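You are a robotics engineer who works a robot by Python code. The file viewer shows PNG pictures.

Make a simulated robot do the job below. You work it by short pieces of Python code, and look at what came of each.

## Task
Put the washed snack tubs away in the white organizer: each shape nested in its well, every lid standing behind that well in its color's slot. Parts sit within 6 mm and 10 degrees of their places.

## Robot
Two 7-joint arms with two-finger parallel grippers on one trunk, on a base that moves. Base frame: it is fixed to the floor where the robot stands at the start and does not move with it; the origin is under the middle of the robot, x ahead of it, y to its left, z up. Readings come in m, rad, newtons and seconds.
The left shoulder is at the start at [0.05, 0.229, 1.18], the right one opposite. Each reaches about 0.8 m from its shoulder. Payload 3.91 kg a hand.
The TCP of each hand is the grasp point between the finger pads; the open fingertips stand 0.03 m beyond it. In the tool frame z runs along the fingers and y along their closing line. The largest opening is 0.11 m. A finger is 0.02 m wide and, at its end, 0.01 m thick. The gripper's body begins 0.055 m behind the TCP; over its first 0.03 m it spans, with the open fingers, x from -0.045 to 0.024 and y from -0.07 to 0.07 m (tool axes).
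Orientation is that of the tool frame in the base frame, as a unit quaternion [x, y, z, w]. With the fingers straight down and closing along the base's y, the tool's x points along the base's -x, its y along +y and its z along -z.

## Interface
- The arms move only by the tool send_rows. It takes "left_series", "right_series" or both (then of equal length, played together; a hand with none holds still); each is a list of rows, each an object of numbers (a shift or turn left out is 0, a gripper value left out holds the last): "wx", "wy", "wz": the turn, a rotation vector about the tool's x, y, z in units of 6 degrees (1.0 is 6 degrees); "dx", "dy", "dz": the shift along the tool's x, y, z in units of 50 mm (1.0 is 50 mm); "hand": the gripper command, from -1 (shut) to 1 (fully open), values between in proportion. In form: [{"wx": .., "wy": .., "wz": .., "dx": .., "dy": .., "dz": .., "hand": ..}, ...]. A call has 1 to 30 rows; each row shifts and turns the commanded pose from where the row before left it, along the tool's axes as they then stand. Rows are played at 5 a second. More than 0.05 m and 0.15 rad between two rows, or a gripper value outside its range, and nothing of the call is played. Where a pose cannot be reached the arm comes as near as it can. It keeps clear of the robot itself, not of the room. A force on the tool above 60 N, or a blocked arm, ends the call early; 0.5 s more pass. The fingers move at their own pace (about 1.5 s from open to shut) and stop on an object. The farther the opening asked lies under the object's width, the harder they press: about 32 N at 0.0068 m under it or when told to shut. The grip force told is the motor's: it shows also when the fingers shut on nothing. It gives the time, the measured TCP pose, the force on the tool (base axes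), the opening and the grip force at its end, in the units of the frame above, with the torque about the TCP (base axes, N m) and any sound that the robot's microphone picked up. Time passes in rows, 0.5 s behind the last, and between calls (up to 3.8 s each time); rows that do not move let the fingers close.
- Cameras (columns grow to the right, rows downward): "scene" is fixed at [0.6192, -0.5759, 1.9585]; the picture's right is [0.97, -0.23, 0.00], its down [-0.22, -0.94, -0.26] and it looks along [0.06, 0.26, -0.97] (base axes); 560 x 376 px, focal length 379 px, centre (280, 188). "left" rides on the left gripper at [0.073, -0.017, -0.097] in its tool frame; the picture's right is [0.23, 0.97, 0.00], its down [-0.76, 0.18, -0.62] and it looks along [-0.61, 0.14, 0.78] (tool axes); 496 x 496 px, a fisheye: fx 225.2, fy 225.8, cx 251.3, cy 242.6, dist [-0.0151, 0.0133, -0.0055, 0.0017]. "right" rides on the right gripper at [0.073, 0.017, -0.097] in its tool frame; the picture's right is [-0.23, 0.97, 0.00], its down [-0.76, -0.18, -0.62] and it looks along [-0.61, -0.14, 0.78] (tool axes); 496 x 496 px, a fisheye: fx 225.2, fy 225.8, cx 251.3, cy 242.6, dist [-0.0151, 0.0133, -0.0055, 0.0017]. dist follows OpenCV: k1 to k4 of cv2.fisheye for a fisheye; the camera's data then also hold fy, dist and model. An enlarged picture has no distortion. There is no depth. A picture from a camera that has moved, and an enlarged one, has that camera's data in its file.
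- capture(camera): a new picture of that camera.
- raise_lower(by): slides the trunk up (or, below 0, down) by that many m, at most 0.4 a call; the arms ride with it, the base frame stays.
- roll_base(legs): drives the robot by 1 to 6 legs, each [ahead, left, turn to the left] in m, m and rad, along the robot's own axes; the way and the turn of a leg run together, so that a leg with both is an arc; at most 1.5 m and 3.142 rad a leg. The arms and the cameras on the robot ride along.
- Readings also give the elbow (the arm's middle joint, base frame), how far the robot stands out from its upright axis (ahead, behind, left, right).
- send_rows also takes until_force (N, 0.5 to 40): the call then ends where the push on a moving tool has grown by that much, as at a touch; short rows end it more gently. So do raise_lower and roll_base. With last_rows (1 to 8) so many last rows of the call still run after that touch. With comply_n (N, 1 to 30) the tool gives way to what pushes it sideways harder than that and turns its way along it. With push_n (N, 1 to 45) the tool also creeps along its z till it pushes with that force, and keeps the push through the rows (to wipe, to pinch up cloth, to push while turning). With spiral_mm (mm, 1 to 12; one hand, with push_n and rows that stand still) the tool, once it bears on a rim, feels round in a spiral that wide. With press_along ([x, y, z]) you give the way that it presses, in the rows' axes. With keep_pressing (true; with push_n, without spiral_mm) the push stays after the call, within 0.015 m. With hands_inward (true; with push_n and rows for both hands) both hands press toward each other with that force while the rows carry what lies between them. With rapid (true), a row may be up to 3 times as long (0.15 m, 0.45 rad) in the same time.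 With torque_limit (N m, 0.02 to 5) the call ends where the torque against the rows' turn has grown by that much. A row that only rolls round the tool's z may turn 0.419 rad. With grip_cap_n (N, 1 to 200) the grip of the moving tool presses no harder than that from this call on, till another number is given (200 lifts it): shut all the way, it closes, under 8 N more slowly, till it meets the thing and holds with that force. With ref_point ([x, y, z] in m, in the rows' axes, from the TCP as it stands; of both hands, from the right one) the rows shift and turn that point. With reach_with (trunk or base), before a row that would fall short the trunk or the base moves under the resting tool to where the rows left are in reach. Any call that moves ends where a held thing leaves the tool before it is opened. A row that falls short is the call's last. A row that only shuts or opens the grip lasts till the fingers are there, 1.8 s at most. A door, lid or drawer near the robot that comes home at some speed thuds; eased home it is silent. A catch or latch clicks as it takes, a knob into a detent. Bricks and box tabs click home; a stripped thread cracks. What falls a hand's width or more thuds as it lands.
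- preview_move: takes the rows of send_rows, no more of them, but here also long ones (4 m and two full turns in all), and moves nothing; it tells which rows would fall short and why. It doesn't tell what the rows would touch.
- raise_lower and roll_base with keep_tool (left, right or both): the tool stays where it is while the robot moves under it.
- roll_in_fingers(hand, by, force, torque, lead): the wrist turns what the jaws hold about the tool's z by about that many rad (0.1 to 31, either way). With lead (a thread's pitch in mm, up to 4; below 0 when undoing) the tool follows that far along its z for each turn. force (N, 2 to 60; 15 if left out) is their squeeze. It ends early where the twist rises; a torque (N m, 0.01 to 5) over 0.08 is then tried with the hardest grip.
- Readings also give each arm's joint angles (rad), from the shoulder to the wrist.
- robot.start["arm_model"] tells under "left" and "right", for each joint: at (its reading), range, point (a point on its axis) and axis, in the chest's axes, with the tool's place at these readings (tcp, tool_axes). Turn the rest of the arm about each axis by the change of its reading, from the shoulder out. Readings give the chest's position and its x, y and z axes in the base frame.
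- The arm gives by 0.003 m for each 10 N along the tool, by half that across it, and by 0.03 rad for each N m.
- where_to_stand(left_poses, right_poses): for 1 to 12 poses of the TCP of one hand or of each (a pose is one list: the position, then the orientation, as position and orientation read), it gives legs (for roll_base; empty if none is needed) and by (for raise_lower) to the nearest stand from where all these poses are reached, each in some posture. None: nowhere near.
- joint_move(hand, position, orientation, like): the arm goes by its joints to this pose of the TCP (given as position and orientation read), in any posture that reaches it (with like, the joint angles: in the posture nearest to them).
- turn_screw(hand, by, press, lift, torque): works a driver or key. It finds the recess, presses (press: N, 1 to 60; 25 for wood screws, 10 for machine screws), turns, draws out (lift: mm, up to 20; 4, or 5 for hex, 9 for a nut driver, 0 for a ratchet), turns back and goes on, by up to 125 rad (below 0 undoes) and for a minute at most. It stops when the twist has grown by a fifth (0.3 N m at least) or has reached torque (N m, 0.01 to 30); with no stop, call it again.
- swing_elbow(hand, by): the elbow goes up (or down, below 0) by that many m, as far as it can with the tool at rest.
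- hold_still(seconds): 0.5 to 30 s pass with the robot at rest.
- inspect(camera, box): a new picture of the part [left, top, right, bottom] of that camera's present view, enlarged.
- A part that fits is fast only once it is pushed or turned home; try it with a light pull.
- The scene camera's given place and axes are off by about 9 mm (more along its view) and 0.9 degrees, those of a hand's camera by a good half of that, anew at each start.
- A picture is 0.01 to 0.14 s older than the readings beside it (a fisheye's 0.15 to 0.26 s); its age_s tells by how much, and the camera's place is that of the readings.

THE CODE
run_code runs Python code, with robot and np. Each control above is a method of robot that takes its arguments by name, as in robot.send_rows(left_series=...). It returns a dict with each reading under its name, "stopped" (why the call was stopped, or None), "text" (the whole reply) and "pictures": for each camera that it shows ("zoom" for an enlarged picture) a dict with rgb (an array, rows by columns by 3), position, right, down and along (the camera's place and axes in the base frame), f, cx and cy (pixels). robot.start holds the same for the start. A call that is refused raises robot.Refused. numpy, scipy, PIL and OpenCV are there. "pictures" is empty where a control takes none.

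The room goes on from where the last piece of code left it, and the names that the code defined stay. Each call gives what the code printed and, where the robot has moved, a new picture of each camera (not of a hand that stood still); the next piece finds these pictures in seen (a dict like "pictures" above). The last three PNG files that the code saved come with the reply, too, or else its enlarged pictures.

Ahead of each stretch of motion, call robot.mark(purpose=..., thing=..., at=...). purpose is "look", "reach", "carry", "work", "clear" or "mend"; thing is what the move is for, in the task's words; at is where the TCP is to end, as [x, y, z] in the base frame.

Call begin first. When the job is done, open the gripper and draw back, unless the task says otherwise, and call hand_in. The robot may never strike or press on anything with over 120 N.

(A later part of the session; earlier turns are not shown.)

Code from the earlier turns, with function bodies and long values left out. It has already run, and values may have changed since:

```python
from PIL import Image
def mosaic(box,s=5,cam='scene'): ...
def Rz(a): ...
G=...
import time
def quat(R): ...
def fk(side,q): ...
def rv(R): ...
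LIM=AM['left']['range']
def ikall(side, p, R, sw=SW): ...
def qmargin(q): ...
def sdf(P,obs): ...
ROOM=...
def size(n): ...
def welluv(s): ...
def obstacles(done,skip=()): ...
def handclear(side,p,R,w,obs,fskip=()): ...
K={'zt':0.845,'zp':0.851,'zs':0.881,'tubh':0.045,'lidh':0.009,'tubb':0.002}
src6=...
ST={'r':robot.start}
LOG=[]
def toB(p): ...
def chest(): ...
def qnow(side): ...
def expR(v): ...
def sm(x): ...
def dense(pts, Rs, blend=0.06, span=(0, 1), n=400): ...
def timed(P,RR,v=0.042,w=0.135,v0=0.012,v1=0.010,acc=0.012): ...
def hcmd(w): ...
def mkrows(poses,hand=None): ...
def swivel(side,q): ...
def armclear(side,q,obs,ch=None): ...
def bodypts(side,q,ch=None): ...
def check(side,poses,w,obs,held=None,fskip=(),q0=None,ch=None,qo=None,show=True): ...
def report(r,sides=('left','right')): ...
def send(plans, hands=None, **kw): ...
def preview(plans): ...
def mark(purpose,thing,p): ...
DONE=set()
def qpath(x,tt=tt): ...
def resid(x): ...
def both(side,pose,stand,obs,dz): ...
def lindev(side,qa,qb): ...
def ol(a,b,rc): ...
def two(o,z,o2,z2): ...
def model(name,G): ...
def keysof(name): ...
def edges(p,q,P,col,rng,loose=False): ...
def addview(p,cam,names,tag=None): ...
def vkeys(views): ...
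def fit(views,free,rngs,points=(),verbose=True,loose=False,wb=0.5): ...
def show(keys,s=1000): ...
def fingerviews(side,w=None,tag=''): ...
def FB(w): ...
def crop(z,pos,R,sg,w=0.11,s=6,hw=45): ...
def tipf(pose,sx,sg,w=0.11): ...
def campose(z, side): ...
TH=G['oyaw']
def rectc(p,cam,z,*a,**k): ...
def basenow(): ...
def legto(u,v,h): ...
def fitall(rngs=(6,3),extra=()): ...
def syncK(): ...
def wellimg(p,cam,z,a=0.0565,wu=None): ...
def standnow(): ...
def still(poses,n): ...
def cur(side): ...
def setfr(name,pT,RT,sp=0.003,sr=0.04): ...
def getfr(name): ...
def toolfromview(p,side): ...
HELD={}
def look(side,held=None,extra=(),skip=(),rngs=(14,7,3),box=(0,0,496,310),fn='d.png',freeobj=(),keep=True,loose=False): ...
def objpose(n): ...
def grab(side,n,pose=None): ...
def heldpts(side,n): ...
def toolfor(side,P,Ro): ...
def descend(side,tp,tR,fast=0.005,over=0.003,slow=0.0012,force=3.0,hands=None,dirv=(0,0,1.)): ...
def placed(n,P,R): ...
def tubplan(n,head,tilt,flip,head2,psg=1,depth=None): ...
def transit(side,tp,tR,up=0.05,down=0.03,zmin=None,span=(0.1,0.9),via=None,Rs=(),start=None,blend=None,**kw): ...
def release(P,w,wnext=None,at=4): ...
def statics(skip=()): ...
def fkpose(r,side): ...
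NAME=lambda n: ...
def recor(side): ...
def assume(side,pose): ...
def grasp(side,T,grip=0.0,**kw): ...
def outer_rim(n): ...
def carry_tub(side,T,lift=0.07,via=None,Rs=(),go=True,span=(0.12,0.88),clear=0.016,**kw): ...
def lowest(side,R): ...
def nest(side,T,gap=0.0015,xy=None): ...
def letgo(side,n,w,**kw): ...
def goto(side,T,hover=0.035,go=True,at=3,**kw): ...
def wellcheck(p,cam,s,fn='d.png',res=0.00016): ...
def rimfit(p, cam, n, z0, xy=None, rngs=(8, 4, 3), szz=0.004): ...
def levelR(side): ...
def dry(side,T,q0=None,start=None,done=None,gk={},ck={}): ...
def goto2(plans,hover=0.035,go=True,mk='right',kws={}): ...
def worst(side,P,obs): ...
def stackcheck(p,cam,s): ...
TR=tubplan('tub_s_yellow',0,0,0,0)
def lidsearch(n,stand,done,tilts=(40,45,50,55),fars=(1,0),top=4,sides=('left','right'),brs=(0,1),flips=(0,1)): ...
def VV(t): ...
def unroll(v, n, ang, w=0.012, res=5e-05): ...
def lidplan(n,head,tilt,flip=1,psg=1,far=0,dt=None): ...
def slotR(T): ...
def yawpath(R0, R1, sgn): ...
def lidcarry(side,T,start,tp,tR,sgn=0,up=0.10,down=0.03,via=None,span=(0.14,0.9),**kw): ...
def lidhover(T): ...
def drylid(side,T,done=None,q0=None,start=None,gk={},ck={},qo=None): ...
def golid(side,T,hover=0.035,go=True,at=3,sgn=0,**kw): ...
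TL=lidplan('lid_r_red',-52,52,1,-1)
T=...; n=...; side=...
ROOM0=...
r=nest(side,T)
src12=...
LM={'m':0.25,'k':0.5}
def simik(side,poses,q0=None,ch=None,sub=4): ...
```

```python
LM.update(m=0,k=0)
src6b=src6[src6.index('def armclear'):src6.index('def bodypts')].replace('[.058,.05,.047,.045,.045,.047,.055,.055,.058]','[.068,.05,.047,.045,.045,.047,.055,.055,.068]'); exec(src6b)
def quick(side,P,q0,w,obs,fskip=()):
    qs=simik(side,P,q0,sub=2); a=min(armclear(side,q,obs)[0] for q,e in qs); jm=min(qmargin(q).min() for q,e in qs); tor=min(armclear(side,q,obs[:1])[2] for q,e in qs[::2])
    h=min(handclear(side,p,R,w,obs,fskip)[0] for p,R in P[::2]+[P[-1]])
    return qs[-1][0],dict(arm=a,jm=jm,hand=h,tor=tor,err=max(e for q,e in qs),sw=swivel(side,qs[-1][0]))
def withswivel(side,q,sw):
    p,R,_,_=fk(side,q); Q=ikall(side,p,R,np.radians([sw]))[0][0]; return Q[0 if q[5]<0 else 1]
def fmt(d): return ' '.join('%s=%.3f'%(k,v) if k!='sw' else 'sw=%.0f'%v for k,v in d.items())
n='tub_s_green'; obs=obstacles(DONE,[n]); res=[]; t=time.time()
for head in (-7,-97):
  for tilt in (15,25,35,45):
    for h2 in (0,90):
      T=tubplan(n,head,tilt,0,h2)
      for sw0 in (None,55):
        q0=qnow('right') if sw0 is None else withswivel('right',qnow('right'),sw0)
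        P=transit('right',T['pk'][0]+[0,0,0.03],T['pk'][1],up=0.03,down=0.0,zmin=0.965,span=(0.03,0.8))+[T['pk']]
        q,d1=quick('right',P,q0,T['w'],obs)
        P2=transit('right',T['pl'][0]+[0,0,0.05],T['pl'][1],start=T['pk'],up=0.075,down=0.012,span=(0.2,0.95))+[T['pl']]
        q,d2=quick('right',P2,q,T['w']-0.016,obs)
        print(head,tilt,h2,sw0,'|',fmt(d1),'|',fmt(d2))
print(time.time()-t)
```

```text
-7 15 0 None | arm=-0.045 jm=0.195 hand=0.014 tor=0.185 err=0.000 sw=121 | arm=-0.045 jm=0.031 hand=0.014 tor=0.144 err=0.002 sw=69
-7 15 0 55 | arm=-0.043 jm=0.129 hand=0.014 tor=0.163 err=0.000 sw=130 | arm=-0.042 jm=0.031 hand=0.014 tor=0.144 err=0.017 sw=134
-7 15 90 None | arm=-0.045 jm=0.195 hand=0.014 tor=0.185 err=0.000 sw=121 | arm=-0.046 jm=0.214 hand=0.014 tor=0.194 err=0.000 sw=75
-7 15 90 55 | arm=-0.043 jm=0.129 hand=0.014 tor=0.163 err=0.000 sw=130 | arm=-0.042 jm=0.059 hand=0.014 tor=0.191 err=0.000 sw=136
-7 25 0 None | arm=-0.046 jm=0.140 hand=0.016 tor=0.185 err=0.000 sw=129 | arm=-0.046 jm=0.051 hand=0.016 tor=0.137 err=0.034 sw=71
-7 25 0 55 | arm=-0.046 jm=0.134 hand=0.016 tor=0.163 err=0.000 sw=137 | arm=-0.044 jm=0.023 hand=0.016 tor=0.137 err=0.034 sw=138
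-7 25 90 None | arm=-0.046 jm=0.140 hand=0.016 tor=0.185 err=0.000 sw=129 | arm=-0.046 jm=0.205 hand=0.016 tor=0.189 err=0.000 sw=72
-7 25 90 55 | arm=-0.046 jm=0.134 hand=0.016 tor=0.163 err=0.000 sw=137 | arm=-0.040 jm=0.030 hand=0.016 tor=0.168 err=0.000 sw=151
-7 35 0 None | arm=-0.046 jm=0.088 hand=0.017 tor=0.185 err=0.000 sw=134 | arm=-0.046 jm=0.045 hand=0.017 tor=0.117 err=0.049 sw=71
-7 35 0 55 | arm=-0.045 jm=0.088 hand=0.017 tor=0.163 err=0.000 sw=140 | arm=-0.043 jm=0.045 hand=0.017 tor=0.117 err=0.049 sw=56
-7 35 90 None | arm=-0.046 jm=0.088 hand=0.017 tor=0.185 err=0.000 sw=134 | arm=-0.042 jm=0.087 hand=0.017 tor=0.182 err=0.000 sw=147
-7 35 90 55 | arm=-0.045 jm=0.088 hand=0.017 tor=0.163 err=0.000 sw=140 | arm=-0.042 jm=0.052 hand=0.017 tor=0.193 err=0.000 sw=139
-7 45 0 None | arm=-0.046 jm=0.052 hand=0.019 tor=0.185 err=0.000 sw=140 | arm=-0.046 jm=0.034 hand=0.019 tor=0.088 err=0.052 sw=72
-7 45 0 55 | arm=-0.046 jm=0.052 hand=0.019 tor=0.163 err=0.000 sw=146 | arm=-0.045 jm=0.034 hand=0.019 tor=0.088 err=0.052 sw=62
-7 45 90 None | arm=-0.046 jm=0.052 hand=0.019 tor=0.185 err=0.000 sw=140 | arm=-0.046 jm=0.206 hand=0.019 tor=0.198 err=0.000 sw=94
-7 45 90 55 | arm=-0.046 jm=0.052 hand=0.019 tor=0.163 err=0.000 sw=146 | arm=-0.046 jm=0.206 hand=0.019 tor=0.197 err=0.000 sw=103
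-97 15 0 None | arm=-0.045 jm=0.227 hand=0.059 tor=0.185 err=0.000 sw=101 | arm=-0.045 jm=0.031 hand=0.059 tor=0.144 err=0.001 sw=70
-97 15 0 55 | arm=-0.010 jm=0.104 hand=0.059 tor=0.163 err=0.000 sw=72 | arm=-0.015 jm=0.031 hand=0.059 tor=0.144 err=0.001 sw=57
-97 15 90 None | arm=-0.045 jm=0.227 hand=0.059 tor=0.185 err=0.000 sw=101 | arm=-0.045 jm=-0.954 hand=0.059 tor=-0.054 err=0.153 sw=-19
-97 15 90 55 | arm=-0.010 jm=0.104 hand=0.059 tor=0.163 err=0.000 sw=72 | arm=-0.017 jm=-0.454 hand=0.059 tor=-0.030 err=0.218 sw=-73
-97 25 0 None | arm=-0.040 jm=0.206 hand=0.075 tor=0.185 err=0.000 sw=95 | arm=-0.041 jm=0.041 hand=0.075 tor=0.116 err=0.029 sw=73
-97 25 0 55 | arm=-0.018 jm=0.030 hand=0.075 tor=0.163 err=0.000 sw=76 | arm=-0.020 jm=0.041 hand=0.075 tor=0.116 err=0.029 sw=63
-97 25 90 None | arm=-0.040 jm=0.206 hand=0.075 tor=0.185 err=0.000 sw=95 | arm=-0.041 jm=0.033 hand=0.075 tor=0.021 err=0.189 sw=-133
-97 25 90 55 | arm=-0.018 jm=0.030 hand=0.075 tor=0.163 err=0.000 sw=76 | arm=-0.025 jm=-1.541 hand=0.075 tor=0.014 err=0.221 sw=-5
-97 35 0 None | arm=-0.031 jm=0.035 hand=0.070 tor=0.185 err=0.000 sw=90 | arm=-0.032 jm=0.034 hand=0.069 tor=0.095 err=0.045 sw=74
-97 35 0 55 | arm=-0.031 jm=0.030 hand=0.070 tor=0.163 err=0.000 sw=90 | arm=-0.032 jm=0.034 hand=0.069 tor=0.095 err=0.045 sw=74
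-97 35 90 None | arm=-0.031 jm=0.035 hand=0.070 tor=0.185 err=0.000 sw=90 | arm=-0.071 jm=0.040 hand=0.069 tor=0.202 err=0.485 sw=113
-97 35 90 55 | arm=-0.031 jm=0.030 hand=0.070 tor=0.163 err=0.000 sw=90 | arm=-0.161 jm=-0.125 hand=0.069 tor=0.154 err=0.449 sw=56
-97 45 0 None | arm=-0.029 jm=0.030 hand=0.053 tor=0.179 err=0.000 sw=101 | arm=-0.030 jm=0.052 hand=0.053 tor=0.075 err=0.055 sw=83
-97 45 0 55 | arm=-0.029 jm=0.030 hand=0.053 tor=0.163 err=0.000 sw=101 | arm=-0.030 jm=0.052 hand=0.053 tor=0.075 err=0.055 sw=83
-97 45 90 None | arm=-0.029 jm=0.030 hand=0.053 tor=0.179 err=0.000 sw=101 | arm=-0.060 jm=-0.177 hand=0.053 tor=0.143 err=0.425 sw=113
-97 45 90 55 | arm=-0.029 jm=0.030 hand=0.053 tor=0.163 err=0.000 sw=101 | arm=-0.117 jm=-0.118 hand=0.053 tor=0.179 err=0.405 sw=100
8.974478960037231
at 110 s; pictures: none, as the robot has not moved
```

```python
def ikT(side,pose,sw,br=0):
    c,Rc=chest(); r=ikall(side,Rc.T@(pose[0]-c),Rc.T@pose[1],np.radians([sw])); return None if r is None else r[0][0,br]
def jcheck(side,qa,qb,w,obs,held=None,N=21):
    c,Rc=chest(); d=dict(arm=9,hand=9,fing=9,held=9,tor=9,jm=9)
    for f in np.linspace(0,1,N):
        q=qa*(1-f)+qb*f; p,R,_,_=fk(side,q); p,R=Rc@p+c,Rc@R; a=armclear(side,q,obs); h=handclear(side,p,R,w,obs)
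        for k,v in (('arm',a[0]),('tor',a[2]),('hand',h[0]),('fing',h[2]),('jm',qmargin(q).min()),('held',9 if held is None else sdf(held@R.T+p,obs).min())): d[k]=min(d[k],v)
    d['dev'],d['sink']=lindev(side,qa,qb); return d
p0,R0=cur('right'); P0=[(p0,R0),(p0+[0,0,0.015],R0),(p0+[0,0,0.03],R0)]; qa=simik('right',P0)[-1][0]; print(qa,swivel('right',qa))
obs=obstacles(DONE,[n])
for head,tilt,h2 in [(-7,25,90),(-7,35,90),(-7,20,0),(-97,20,0),(-7,45,90)]:
    T=tubplan(n,head,tilt,0,h2); old=HELD['right']; grab('right',n,T['pk']); hp=heldpts('right',n); HELD['right']=old
    for sw in (20,30,40):
        hv=(T['pk'][0]+[0,0,0.04],T['pk'][1]); qb=ikT('right',hv,sw); d1=jcheck('right',qa,qb,T['w'],obstacles(DONE))
        Pd=[(T['pk'][0]+[0,0,z],T['pk'][1]) for z in (0.04,0.02,0,0.02,0.04,0.06,0.08)]; qc,d2=quick('right',Pd,qb,T['w'],obs)
        print(head,tilt,h2,sw,'| go',fmt(d1),'| pick',fmt(d2))
        if sw==30:
          for sw2 in (35,45,55):
            qd=ikT('right',(T['pl'][0]+[0,0,0.055],T['pl'][1]),sw2); print('        carry',sw2,fmt(jcheck('right',qc,qd,T['w']-0.016,obs,hp)))
```

```text
[ 0.7052  0.9066 -1.0319  2.2537  1.072  -1.7248  1.1159] 68.82896327442158
-7 25 90 20 | go arm=0.023 hand=0.016 fing=0.027 held=9.000 tor=0.076 jm=0.246 dev=0.126 sink=0.000 | pick arm=0.048 jm=0.112 hand=0.016 tor=0.066 err=0.000 sw=19
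-7 25 90 30 | go arm=0.023 hand=0.016 fing=0.027 held=9.000 tor=0.094 jm=0.260 dev=0.102 sink=0.000 | pick arm=0.048 jm=0.211 hand=0.016 tor=0.084 err=0.000 sw=29
        carry 35 arm=0.048 hand=0.016 fing=0.035 held=0.024 tor=0.105 jm=0.055 dev=0.036 sink=0.000
        carry 45 arm=0.048 hand=0.016 fing=0.035 held=0.024 tor=0.105 jm=0.203 dev=0.048 sink=0.000
        carry 55 arm=0.028 hand=0.016 fing=0.035 held=0.024 tor=0.105 jm=0.211 dev=0.062 sink=0.000
-7 25 90 40 | go arm=0.023 hand=0.016 fing=0.027 held=9.000 tor=0.113 jm=0.260 dev=0.080 sink=0.000 | pick arm=0.048 jm=0.300 hand=0.016 tor=0.104 err=0.000 sw=39
-7 35 90 20 | go arm=0.023 hand=0.017 fing=0.027 held=9.000 tor=0.059 jm=0.260 dev=0.134 sink=0.000 | pick arm=0.051 jm=0.254 hand=0.017 tor=0.049 err=0.000 sw=20
-7 35 90 30 | go arm=0.023 hand=0.017 fing=0.028 held=9.000 tor=0.077 jm=0.260 dev=0.110 sink=0.000 | pick arm=0.051 jm=0.254 hand=0.017 tor=0.068 err=0.000 sw=30
        carry 35 arm=0.051 hand=0.017 fing=0.035 held=0.023 tor=0.089 jm=0.143 dev=0.039 sink=0.001
        carry 45 arm=0.051 hand=0.017 fing=0.035 held=0.024 tor=0.089 jm=0.254 dev=0.049 sink=0.000
        carry 55 arm=0.029 hand=0.017 fing=0.035 held=0.024 tor=0.089 jm=0.254 dev=0.062 sink=0.000
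-7 35 90 40 | go arm=0.023 hand=0.017 fing=0.028 held=9.000 tor=0.097 jm=0.260 dev=0.088 sink=0.000 | pick arm=0.051 jm=0.254 hand=0.017 tor=0.088 err=0.000 sw=40
-7 20 0 20 | go arm=0.023 hand=0.015 fing=0.027 held=9.000 tor=0.084 jm=0.154 dev=0.124 sink=0.000 | pick arm=0.046 jm=0.055 hand=0.015 tor=0.074 err=0.000 sw=23
-7 20 0 30 | go arm=0.023 hand=0.015 fing=0.027 held=9.000 tor=0.102 jm=0.241 dev=0.099 sink=0.000 | pick arm=0.046 jm=0.114 hand=0.015 tor=0.093 err=0.000 sw=29
        carry 35 arm=0.046 hand=0.015 fing=0.035 held=0.022 tor=0.112 jm=-0.015 dev=0.037 sink=0.000
        carry 45 arm=0.046 hand=0.015 fing=0.035 held=0.024 tor=0.112 jm=-0.015 dev=0.050 sink=0.000
        carry 55 arm=0.037 hand=0.015 fing=0.035 held=0.024 tor=0.112 jm=-0.015 dev=0.068 sink=0.000
-7 20 0 40 | go arm=0.023 hand=0.015 fing=0.027 held=9.000 tor=0.120 jm=0.260 dev=0.078 sink=0.000 | pick arm=0.046 jm=0.223 hand=0.015 tor=0.112 err=0.000 sw=39
-97 20 0 20 | go arm=0.023 hand=0.067 fing=0.029 held=9.000 tor=0.095 jm=-0.088 dev=0.120 sink=0.000 | pick arm=0.056 jm=-0.088 hand=0.067 tor=0.042 err=0.000 sw=-25
-97 20 0 30 | go arm=0.023 hand=0.067 fing=0.029 held=9.000 tor=0.115 jm=-0.077 dev=0.094 sink=0.000 | pick arm=-0.000 jm=-0.077 hand=0.067 tor=0.108 err=0.000 sw=63
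        carry 35 arm=-0.000 hand=0.067 fing=0.034 held=0.002 tor=0.125 jm=-0.015 dev=0.027 sink=0.024
        carry 45 arm=-0.000 hand=0.067 fing=0.040 held=0.007 tor=0.130 jm=-0.015 dev=0.024 sink=0.019
        carry 55 arm=-0.000 hand=0.067 fing=0.046 held=0.012 tor=0.130 jm=-0.015 dev=0.025 sink=0.012
-97 20 0 40 | go arm=0.023 hand=0.067 fing=0.029 held=9.000 tor=0.135 jm=-0.041 dev=0.072 sink=0.000 | pick arm=0.000 jm=-0.041 hand=0.067 tor=0.129 err=0.000 sw=63
-7 45 90 20 | go arm=0.023 hand=0.019 fing=0.028 held=9.000 tor=0.041 jm=0.260 dev=0.144 sink=0.000 | pick arm=0.055 jm=0.242 hand=0.019 tor=0.032 err=0.000 sw=20
-7 45 90 30 | go arm=0.023 hand=0.019 fing=0.028 held=9.000 tor=0.060 jm=0.260 dev=0.120 sink=0.000 | pick arm=0.055 jm=0.242 hand=0.019 tor=0.051 err=0.000 sw=30
        carry 35 arm=0.055 hand=0.019 fing=0.036 held=0.022 tor=0.071 jm=0.212 dev=0.044 sink=0.002
        carry 45 arm=0.055 hand=0.019 fing=0.036 held=0.024 tor=0.071 jm=0.242 dev=0.053 sink=0.000
        carry 55 arm=0.033 hand=0.019 fing=0.036 held=0.024 tor=0.071 jm=0.242 dev=0.064 sink=0.000
-7 45 90 40 | go arm=0.023 hand=0.019 fing=0.028 held=9.000 tor=0.080 jm=0.260 dev=0.099 sink=0.000 | pick arm=0.055 jm=0.242 hand=0.019 tor=0.072 err=0.000 sw=40
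at 110 s; pictures: none, as the robot has not moved
```

```python
def jmove(side,pose,sw,br=0):
    q=ikT(side,pose,sw,br)
    r=robot.joint_move(hand=side,position=toB(pose[0]).tolist(),orientation=quat(Rz(TH)@pose[1]),like=q.tolist()); report(r,[side])
    pc,Rc=cur(side); print('   off',(pc-pose[0])*1000,np.degrees(rv(Rc@pose[1].T)).round(2)); return r
T=TR=tubplan(n,-7,30,0,90)
p0,R0=cur('right'); mark('clear','yellow square tub',p0+[0,0,0.03])
r=send({'right':timed(*dense([p0,p0+[0,0,0.03]],[R0,R0]),v=0.015,acc=0.006,v0=0.008)},{'right':{1:T['w']}})
hv=(T['pk'][0]+[0,0,0.04],T['pk'][1]); d=jcheck('right',qnow('right'),ikT('right',hv,35),T['w'],obstacles(DONE)); print(fmt(d))
if d['arm']>0.015:
    mark('reach',NAME(n),T['pk'][0]); jmove('right',hv,35); report(robot.hold_still(seconds=0.5),[])
    look('right',freeobj=[n]); print(ST['r']['stands out'])
```

```text
t 110.6 stopped: None chest [0.2567 0.1121 1.272 ] ["right joints allow a turn about the tool's z of: [2.094, -4.189]"]
  right p [ 0.5687 -0.1015  0.9694] F [-0.1, 0.2, -0.3] open 0.0836 grip 0.0 q [ 0.707  0.904 -1.028  2.25   1.072 -1.728  1.112] sw 69 elbow [ 0.4215 -0.359   1.1205]
   off right [ 0.5883 -0.2419 -0.4323] mm [0.   0.08 0.01] deg
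arm=0.024 hand=0.017 fing=0.027 held=9.000 tor=0.095 jm=0.263 dev=0.093 sink=0.000
t 114.0 stopped: None chest [0.2567 0.1121 1.2716] []
  right p [ 0.5383 -0.3681  0.9559] F [0.3, 0.1, 0.3] open 0.0836 grip 0.0 q [-0.405  0.401  0.712  2.178  0.75  -1.504 -0.223] sw 37 elbow [ 0.1906 -0.2479  1.0057]
   off [-1.1766 -1.4168 -0.9603] [ 0.   -0.08  0.27]
t 114.6 stopped: None chest [0.2568 0.1121 1.2716] []
v35(r) n466 0.36px; 
  tool [ 0.539  -0.3659  0.9567] vs reading [0.6385 1.6836 1.1852] mm [ 0.09 -0.03  0.03] deg
[0.695, 0.295, 0.359, 0.519]
at 115 s; pictures: scene, right, d.png
```

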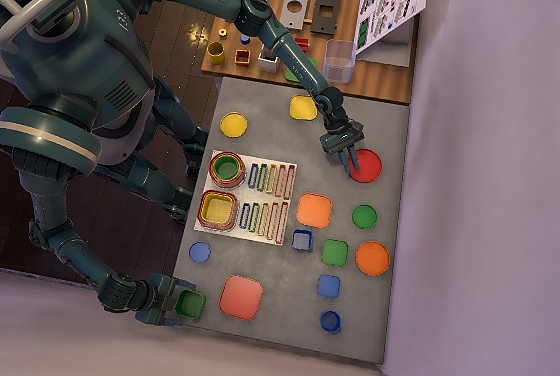

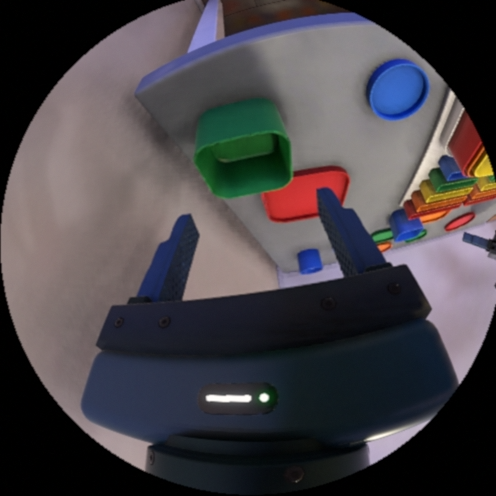

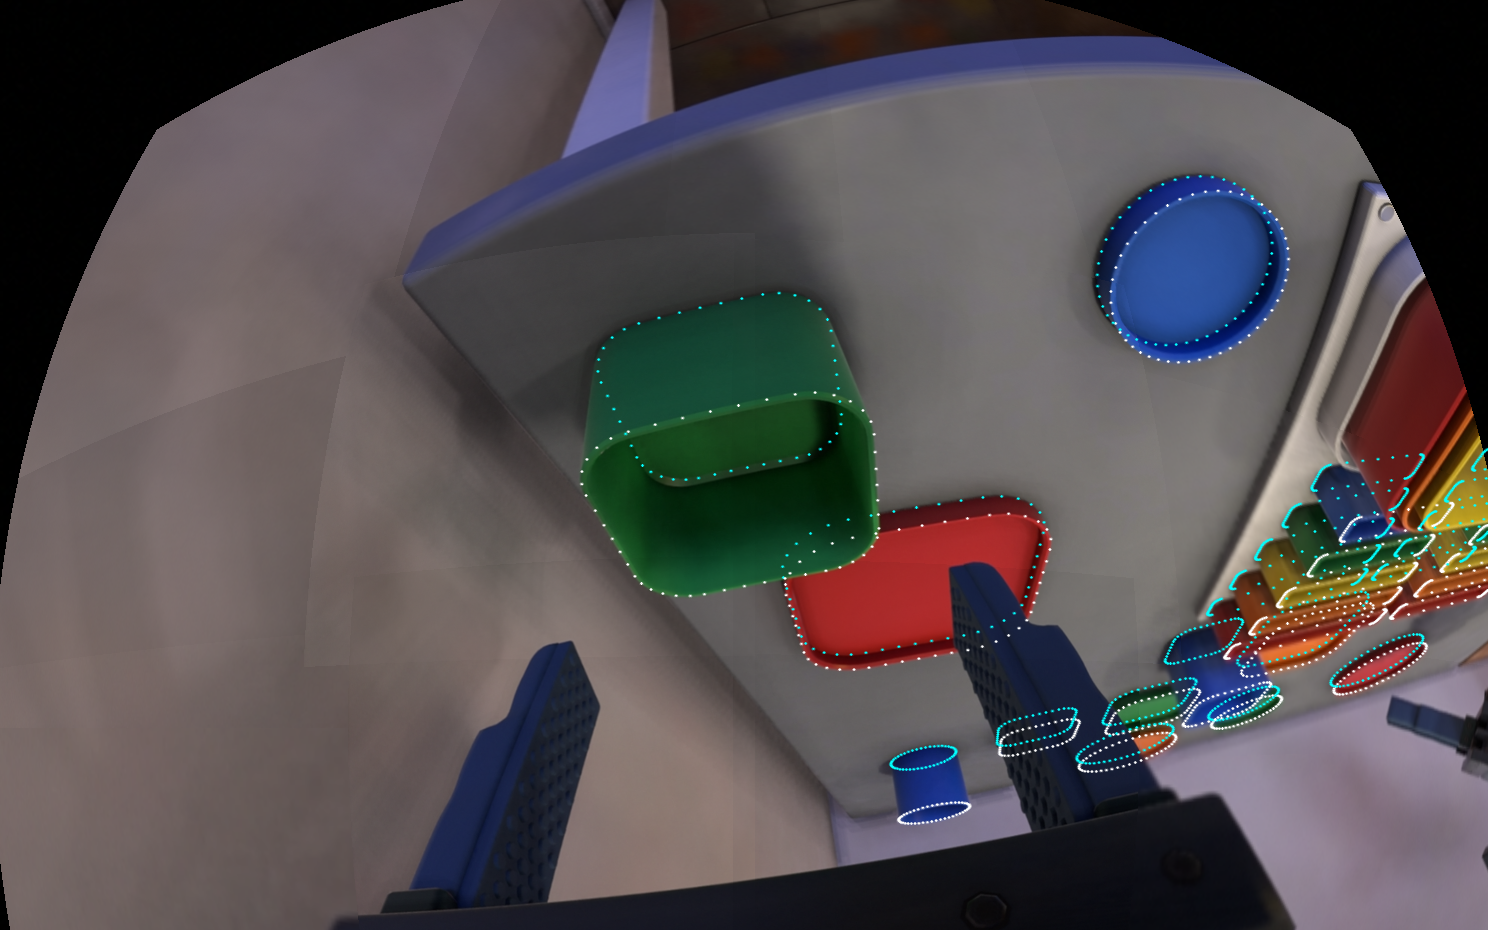

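```python
side='right'
r=grasp(side,T)
if r['right_opening']>0.06:
    Rn=T['pl'][1]@HELD[side][1]; yaw=np.round(np.arctan2(Rn[1,0],Rn[0,0])/(np.pi/2))*np.pi/2+G['oyaw']-TH; T['Ro']=Rz(yaw)
    hv=toolfor(side,np.r_[welluv('s'),outer_rim(n)+0.018],T['Ro'])
    p0,R0=cur(side); mark('carry',NAME(n),T['pl'][0])
    r=send({side:timed(*dense([p0,p0+[0,0.01,0.08]],[R0,R0]),v=0.03,acc=0.008,v0=0.008)})
    d=jcheck(side,qnow(side),ikT(side,hv,47),0.068,obstacles(DONE,[n]),heldpts(side,n)); print(fmt(d))
    if d['arm']>0.015 and d['held']>0.01 and r['right_opening']>0.06:
        jmove(side,hv,47); report(robot.hold_still(seconds=0.5),[]); look(side,held=n)
```

```text
t 117.1 stopped: None chest [0.2568 0.1121 1.2716] ["right joints allow a turn about the tool's z of: [1.745, -3.491]"]
  right p [ 0.5403 -0.3671  0.9157] F [-0.7, -0.1, -0.5] open 0.0668 grip 32.1 q [-0.422  0.347  0.654  2.101  0.682 -1.382 -0.264] sw 37 elbow [ 0.1843 -0.2293  1.0029]
   off right [ 1.0549 -0.4786 -1.1603] mm [-0.33 -0.19 -0.37] deg
t 118.8 stopped: None chest [0.256  0.112  1.2699] ["right joints allow a turn about the tool's z of: [3.665, -3.316]"]
  right p [ 0.5392 -0.3584  0.9979] F [-0.7, -0.3, -0.8] open 0.0668 grip 31.8 q [-0.37   0.442  0.744  2.279  0.771 -1.634 -0.129] sw 35 elbow [ 0.1996 -0.257   1.0098]
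   off right [-0.031  -1.7133  1.0397] mm [-0.33 -0.19 -0.37] deg
arm=0.053 hand=0.026 fing=0.044 held=0.019 tor=0.106 jm=0.234 dev=0.042 sink=0.000
t 120.9 stopped: None chest [0.2566 0.1123 1.2705] []
  right p [ 0.5686 -0.1148  0.9947] F [-0.8, -0.4, -0.2] open 0.0668 grip 32.4 q [ 0.082  0.778 -0.154  2.211  1.328 -1.686 -0.92 ] sw 49 elbow [ 0.3168 -0.3381  1.0514]
   off [-0.0442 -0.9802 -0.5305] [ 0.07 -0.16 -0.17]
t 121.4 stopped: None chest [0.2566 0.1124 1.2705] []
v36(r) n521 0.28px; 
  tool [ 0.5693 -0.1148  0.9948] vs reading [0.4806 0.1461 0.161 ] mm [-0.08 -0.06  0.02] deg
v36(r) n27 0.13px; 
  held: change [-0.665   0.079   0.2819] mm [ 0.46 -0.16  0.57] deg; sd [ 0.8  0.4  0.4 10.4 22.6 12.8] 
  at [ 0.5694 -0.1025  0.9299] normal [ 0.0054 -0.0034  1.    ] xaxis [-0.009   1.      0.0035]
at 121 s; pictures: scene, right, d.png
```

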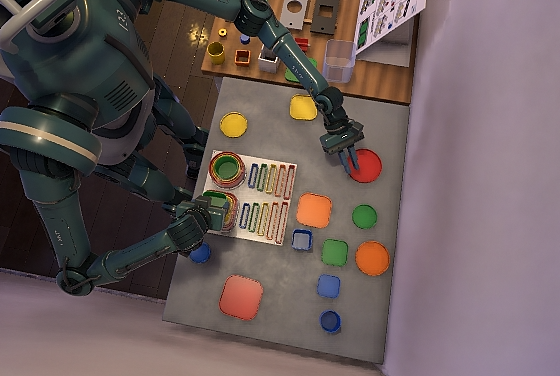

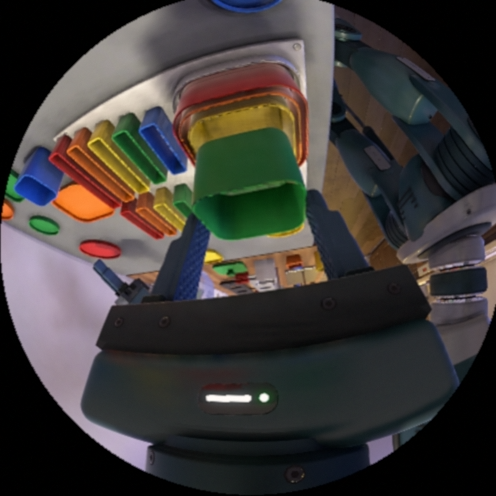

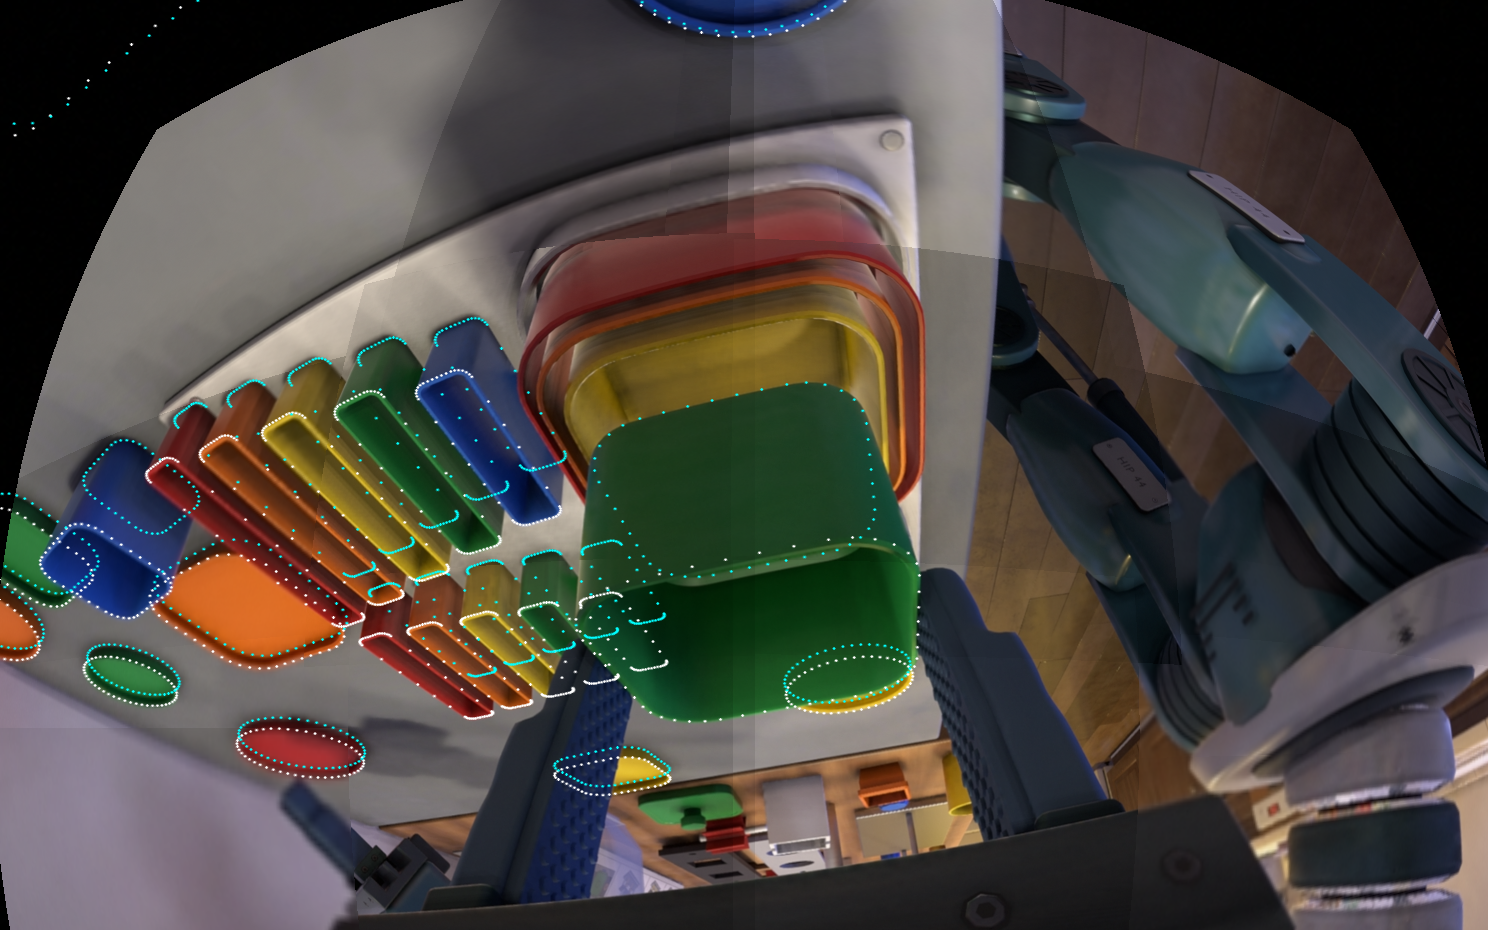

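```python
mark('carry',NAME(n),T['pl'][0])
r=nest(side,T)
if not r['stopped']:
    letgo(side,n,0.077); placed(n,np.r_[welluv('s'),K['zp']+0.011],Rz(0))
    p=look(side,fn=None); stackcheck(p,side,'s')
    for a in [(90,30,0,90),(90,25,0,90),(0,30,0,90)]:
        print(a); T2=tubplan('tub_s_blue',*a); q,P=dry('right',T2,gk=dict(up=0.03,zmin=0.965),ck=dict(up=0.08,down=0.0)); preview({'right':P})
```

```text
drop left 10.2 mm
t 124.2 stopped: None chest [0.2566 0.1124 1.2705] ["right joints allow a turn about the tool's z of: [4.189, -2.094]"]
  right p [ 0.5675 -0.1114  0.9451] F [-0.3, -0.1, -0.5] open 0.0668 grip 31.8 q [ 0.002  0.756 -0.211  2.142  1.22  -1.58  -1.009] sw 50 elbow [ 0.3024 -0.3297  1.0424]
   off right [-0.603   1.6004  0.1909] mm [-0.17  0.25 -0.  ] deg
   to target (reading) [-0.603   1.6004  0.1909]
t 124.8 stopped: None chest [0.2566 0.1124 1.2705] ["right joints allow a turn about the tool's z of: [4.189, -2.094]"]
  right p [ 0.5675 -0.1114  0.945 ] F [-0.1, 1.0, 0.0] open 0.0767 grip 0.0 q [ 0.002  0.756 -0.211  2.142  1.22  -1.58  -1.009] sw 50 elbow [ 0.3024 -0.3297  1.0424]
v37(r) n327 0.34px; 
  tool [ 0.5679 -0.1122  0.9447] vs reading [ 0.4603 -0.8619 -0.2751] mm [-0.03 -0.03  0.03] deg
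   tub_s_red [-0.1  1.3] rim 44.9 yaw -1.2 28
   tub_s_orange [ 0.6 -1.2] rim 49.4 yaw -0.2 44
   tub_s_yellow [ 0.5 -0.6] rim 53.1 yaw -0.7 66
   tub_s_green [1.1 3.6] rim 55.4 yaw -0.4 77
(90, 30, 0, 90)
right 12 rows | body 0.071 tub_s_green@0 | fing 0.001 tub_s_green@0 | arm 0.052 wallR@2 | torso 0.151 @12 | other 0.163 @12 | jm 0.282 q6@7 | err 0.000
   swivel [50, 47, 42, 38, 37] 37 q_end [ 0.91  0.37 -0.51  0.76  1.14 -1.59 -1.64]
right 13 rows | body 0.075 tub_s_green@13 | fing 0.003 tub_s_green@13 | arm 0.048 wallR@12 | torso 0.150 @13 | other 0.163 @2 | jm 0.224 q6@6 | err 0.000
   swivel [37, 37, 40, 45, 48] 49 q_end [ 0.01  0.74 -0.19  2.13  1.23 -1.61 -1.03]
  preview: every row is in reach
(90, 25, 0, 90)
right 12 rows | body 0.071 tub_s_green@0 | fing 0.001 tub_s_green@0 | arm 0.052 wallR@2 | torso 0.151 @12 | other 0.163 @9 | jm 0.271 q6@7 | err 0.000
   swivel [50, 47, 42, 39, 39] 39 q_end [ 0.9   0.37 -0.55  0.83  1.08 -1.59 -1.57]
right 13 rows | body 0.077 tub_s_green@13 | fing 0.003 tub_s_green@13 | arm 0.048 wallR@12 | torso 0.151 @0 | other 0.163 @2 | jm 0.199 q6@7 | err 0.000
   swivel [39, 38, 41, 45, 48] 49 q_end [ 0.05  0.75 -0.26  2.16  1.16 -1.64 -0.96]
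  preview: every row is in reach
(0, 30, 0, 90)
right 18 rows | body 0.061 slot_s_green@18 | fing 0.001 tub_s_green@0 | arm 0.052 wallR@2 | torso 0.107 @18 | other 0.126 @18 | jm 0.361 q4@1 | err 0.000
   swivel [50, 47, 42, 36, 29, 24, 24] 24 q_end [ 0.43  0.29 -0.3   1.56  0.31 -1.37  0.18]
right 18 rows | body 0.061 slot_s_green@0 | fing 0.003 tub_s_green@18 | arm 0.057 wallR@17 | torso 0.107 @0 | other 0.126 @2 | jm 0.238 q6@15 | err 0.000
   swivel [24, 24, 29, 34, 39, 44, 46] 46 q_end [-0.    0.71 -0.16  2.13  1.21 -1.64 -1.04]
  preview: every row is in reach
at 125 s; pictures: scene, right, 768_zoom.png, 769_zoom.png, 770_zoom.png
```

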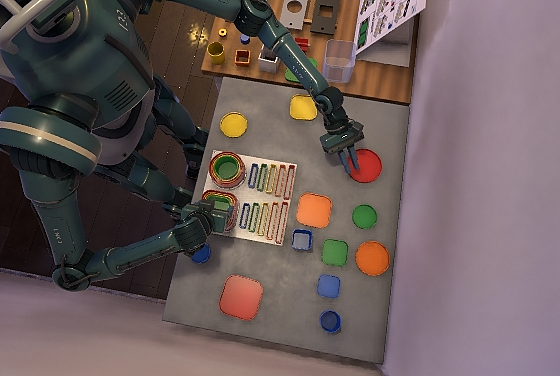

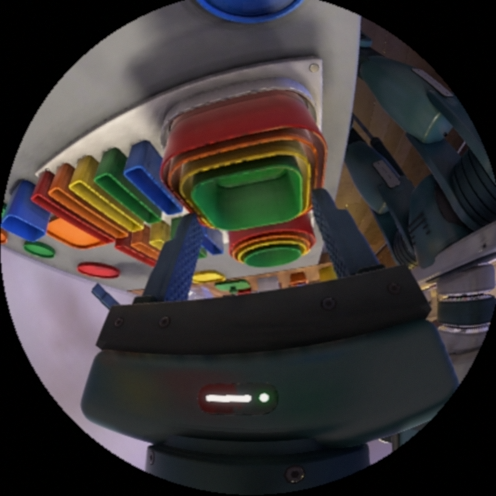

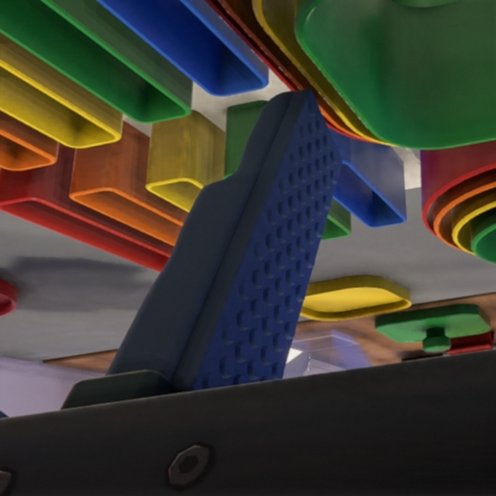

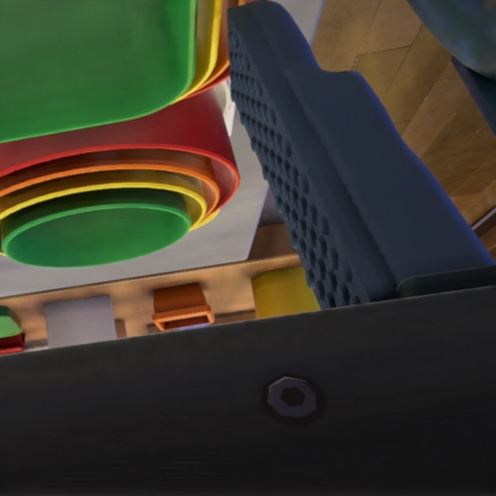

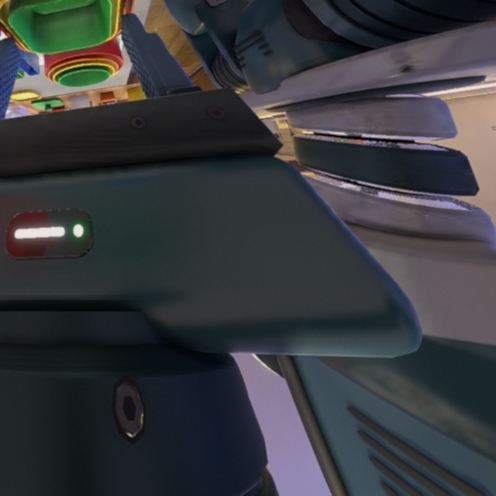

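```python
def smosaic(box,s=6):
    p=mosaic(box,s); p['view']='v0'; p['cx']-=0.0; return p
n='tub_s_blue'; T=TR=tubplan(n,90,28,0,90,depth=0.009)
r=goto(side,T,up=0.03,zmin=0.965,at=2)
if r:
    look(side,freeobj=[n])
    p=smosaic([188,145,258,240]); stackcheck(p,'scene','s'); stackcheck(p,'scene','r'); Image.fromarray(np.hstack([wellcheck(p,'scene','s',None,0.0002),wellcheck(p,'scene','r',None,0.0002)])).save('d2.png')
```

```text
right 11 rows | body 0.071 tub_s_green@0 | fing 0.001 tub_s_green@0 | arm 0.052 wallR@2 | torso 0.151 @0 | other 0.163 @9 | jm 0.278 q6@7 | err 0.000
   swivel [50, 47, 42, 38] 38 q_end [ 0.92  0.4  -0.51  0.89  1.13 -1.66 -1.54]
  preview: every row is in reach
t 127.8 stopped: None chest [0.2566 0.1124 1.27  ] ["right joints allow a turn about the tool's z of: [4.712, -1.396]"]
  right p [ 0.8206 -0.1532  0.9534] F [0.5, -0.6, 0.6] open 0.0719 grip 0.1 q [ 0.915  0.403 -0.515  0.897  1.14  -1.658 -1.529] sw 38 elbow [ 0.5226 -0.2478  1.1087]
   off right [-1.51   -0.1937  0.3111] mm [ 0.15  0.12 -0.09] deg
v38(r) n676 0.40px; 
  tool [ 0.8217 -0.1536  0.9538] vs reading [ 1.0971 -0.4174  0.435 ] mm [ 0.04  0.02 -0.01] deg
   tub_s_red [ 3.9 -2.4] rim 62.3 yaw -0.3 80
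   tub_s_orange [0.8 0.1] rim 50.9 yaw -0.1 95
   tub_s_yellow [0.7 0.3] rim 53.4 yaw -0.7 96
   tub_s_green [-2.3  2.2] rim 45.4 yaw -0.8 79
   tub_r_red [ 1.  -1.8] rim 53.2 yaw 0.0 80
   tub_r_orange [ 1.6 -0.6] rim 52.9 yaw -0.0 94
   tub_r_yellow [ 0.2 -0.3] rim 53.0 yaw -2.1 96
   tub_r_green [-2.4  4.7] rim 45.0 yaw 0.8 96
at 128 s; pictures: scene, right, d.png, d2.png
```

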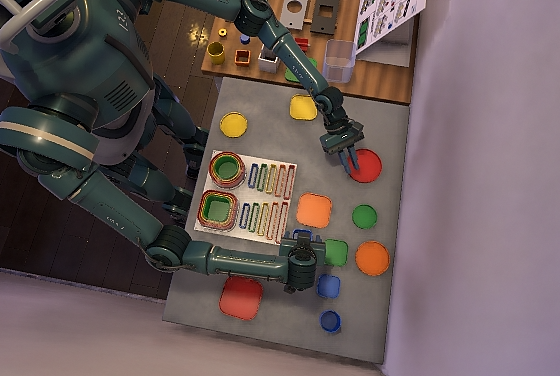

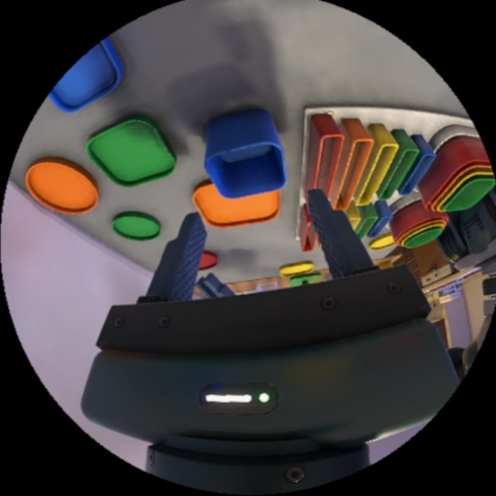

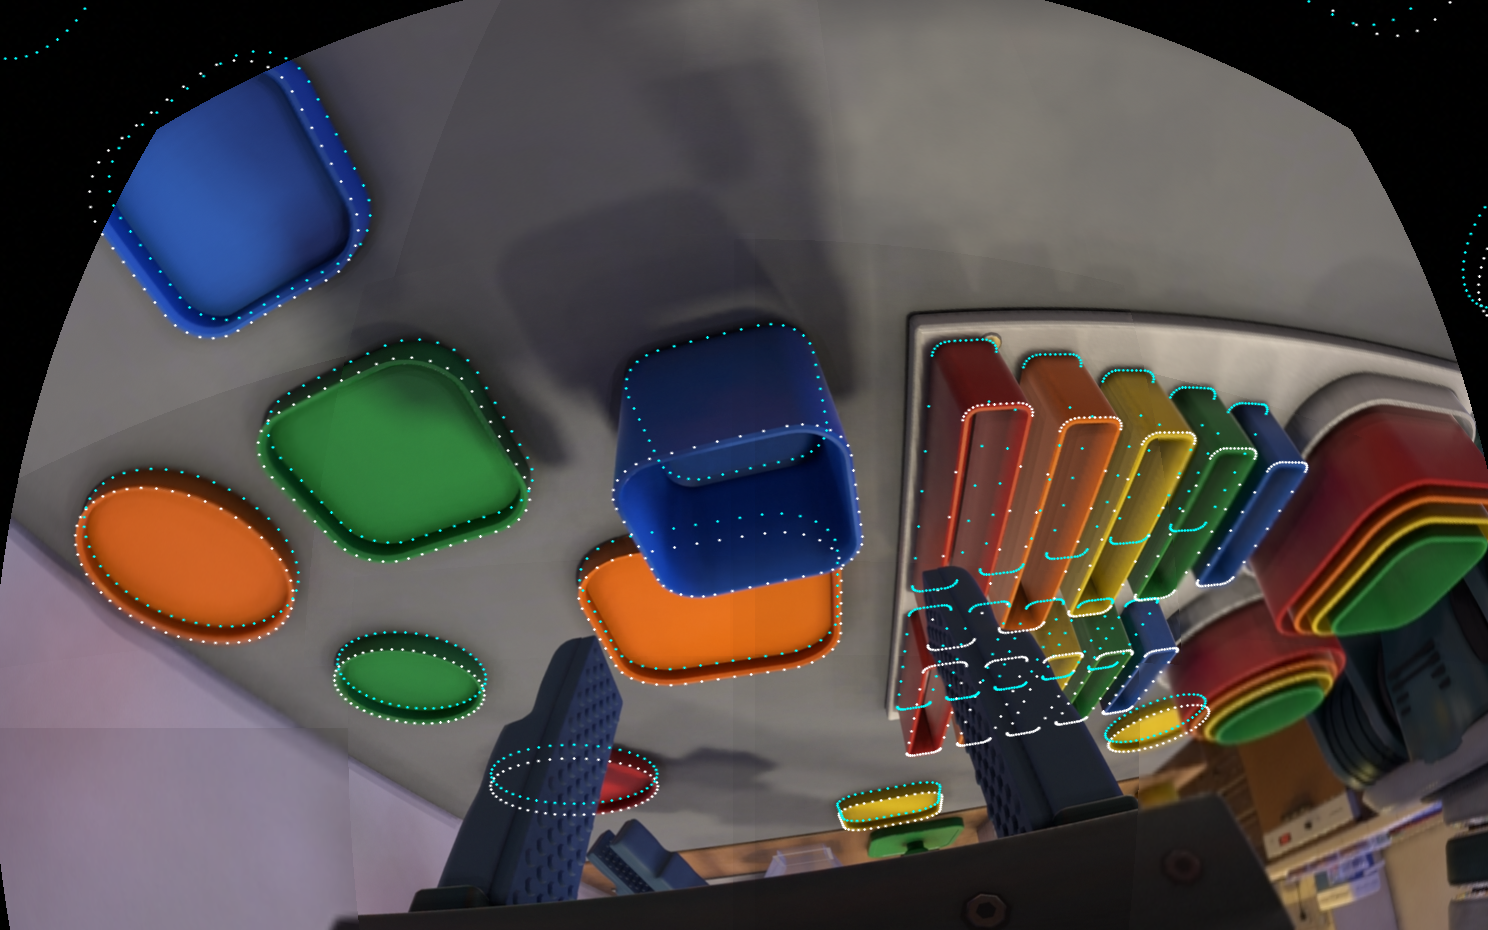

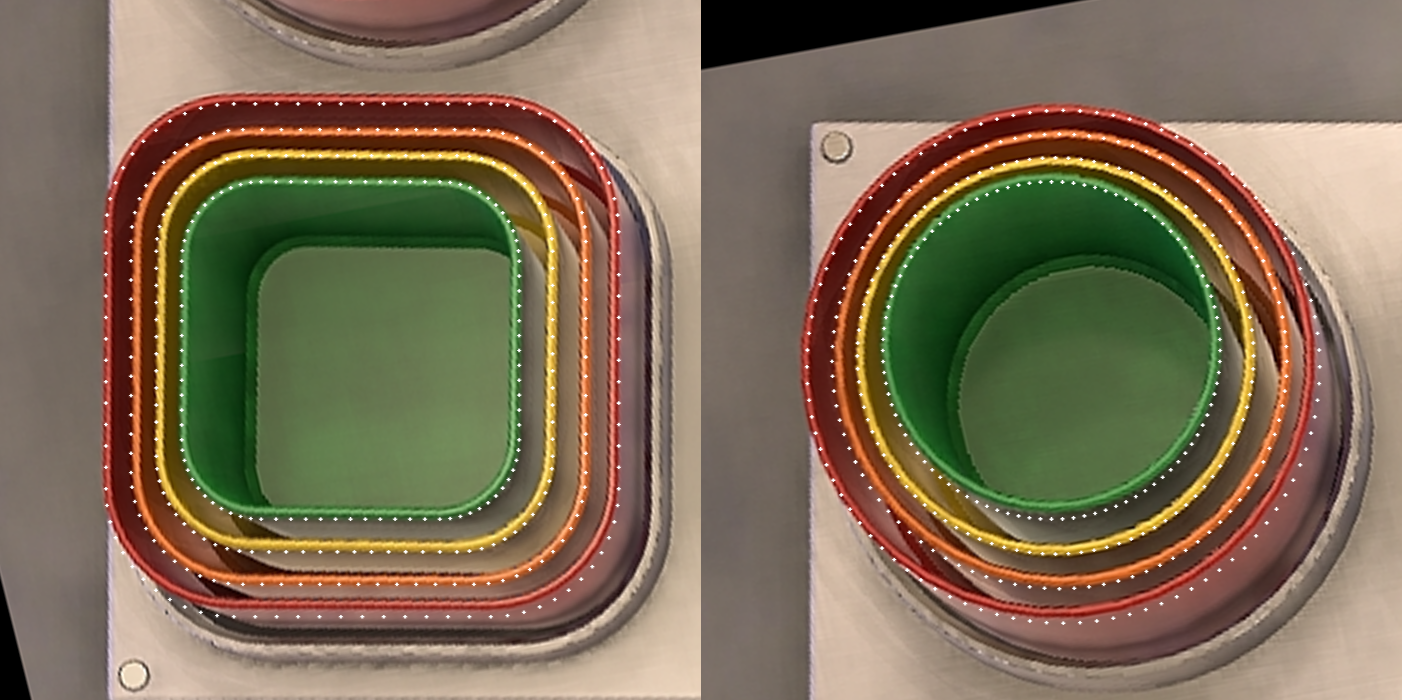

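```python
import inspect as _ins
side='right'; n='tub_s_blue'; T=TR
print(T['args'],T['w'],cur(side)[0],T['pk'][0])
r=grasp(side,T)
print(r['right_opening'],2*size(n)[0])
if not r['stopped'] and r['right_opening']>0.045:
    r=carry_tub(side,T,lift=0.08)
    if r is not None: p=look(side,held=n)
```

```text
(90, 28, 0, 90, 1, 0.009) 0.07142325990516418 [ 0.8217 -0.1536  0.9538] [ 0.8221 -0.153   0.9181]
t 130.1 stopped: None chest [0.2566 0.1124 1.27  ] ["right joints allow a turn about the tool's z of: [4.887, -1.396]"]
  right p [ 0.8237 -0.1541  0.9188] F [-0.8, 0.5, -0.1] open 0.0546 grip 31.9 q [ 0.916  0.367 -0.532  0.77   1.121 -1.588 -1.634] sw 38 elbow [ 0.5309 -0.2346  1.105 ]
   off right [ 1.3006 -0.4668  0.7111] mm [-0.02 -0.2   0.19] deg
0.0546 0.05542325990516419
right 12 rows | body 0.082 slot_s_red@0 | fing 0.020 slot_s_red@0 | arm 0.048 wallR@11 | torso 0.151 @0 | other 0.163 @0 | jm 0.208 q6@6 | err 0.000
   held 0 8 25 30 42 49 50 49 30 27 27 23 17
   swivel [38, 38, 40, 45, 48] 48 q_end [ 0.11  0.78 -0.17  2.22  1.31 -1.72 -0.89]
  preview: every row is in reach
t 133.2 stopped: None chest [0.2568 0.112  1.2703] ["right joints allow a turn about the tool's z of: [4.014, -2.094]"]
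  right p [ 0.5668 -0.1132  0.9977] F [0.1, 0.4, -0.8] open 0.0546 grip 31.5 q [ 0.129  0.857 -0.229  2.231  1.347 -1.634 -0.871] sw 54 elbow [ 0.3259 -0.354   1.0681]
   off right [-1.8198 -0.1006 -0.4592] mm [ 0.24 -0.15  0.04] deg
v39(r) n549 0.32px; 
  tool [ 0.5681 -0.1141  0.9977] vs reading [ 1.3465 -0.9861  0.0305] mm [-0.04 -0.14 -0.  ] deg
v39(r) n30 0.15px; 
  held: change [-0.0613  0.294   0.4529] mm [-0.89 -0.2  -0.1 ] deg; sd [ 0.4  1.1  0.7 29.9 17.7 25.3] 
  at [ 0.5684 -0.1015  0.9318] normal [-0.0085  0.0119  0.9999] xaxis [ 1.     -0.0017  0.0085]
at 133 s; pictures: scene, right, d.png
```

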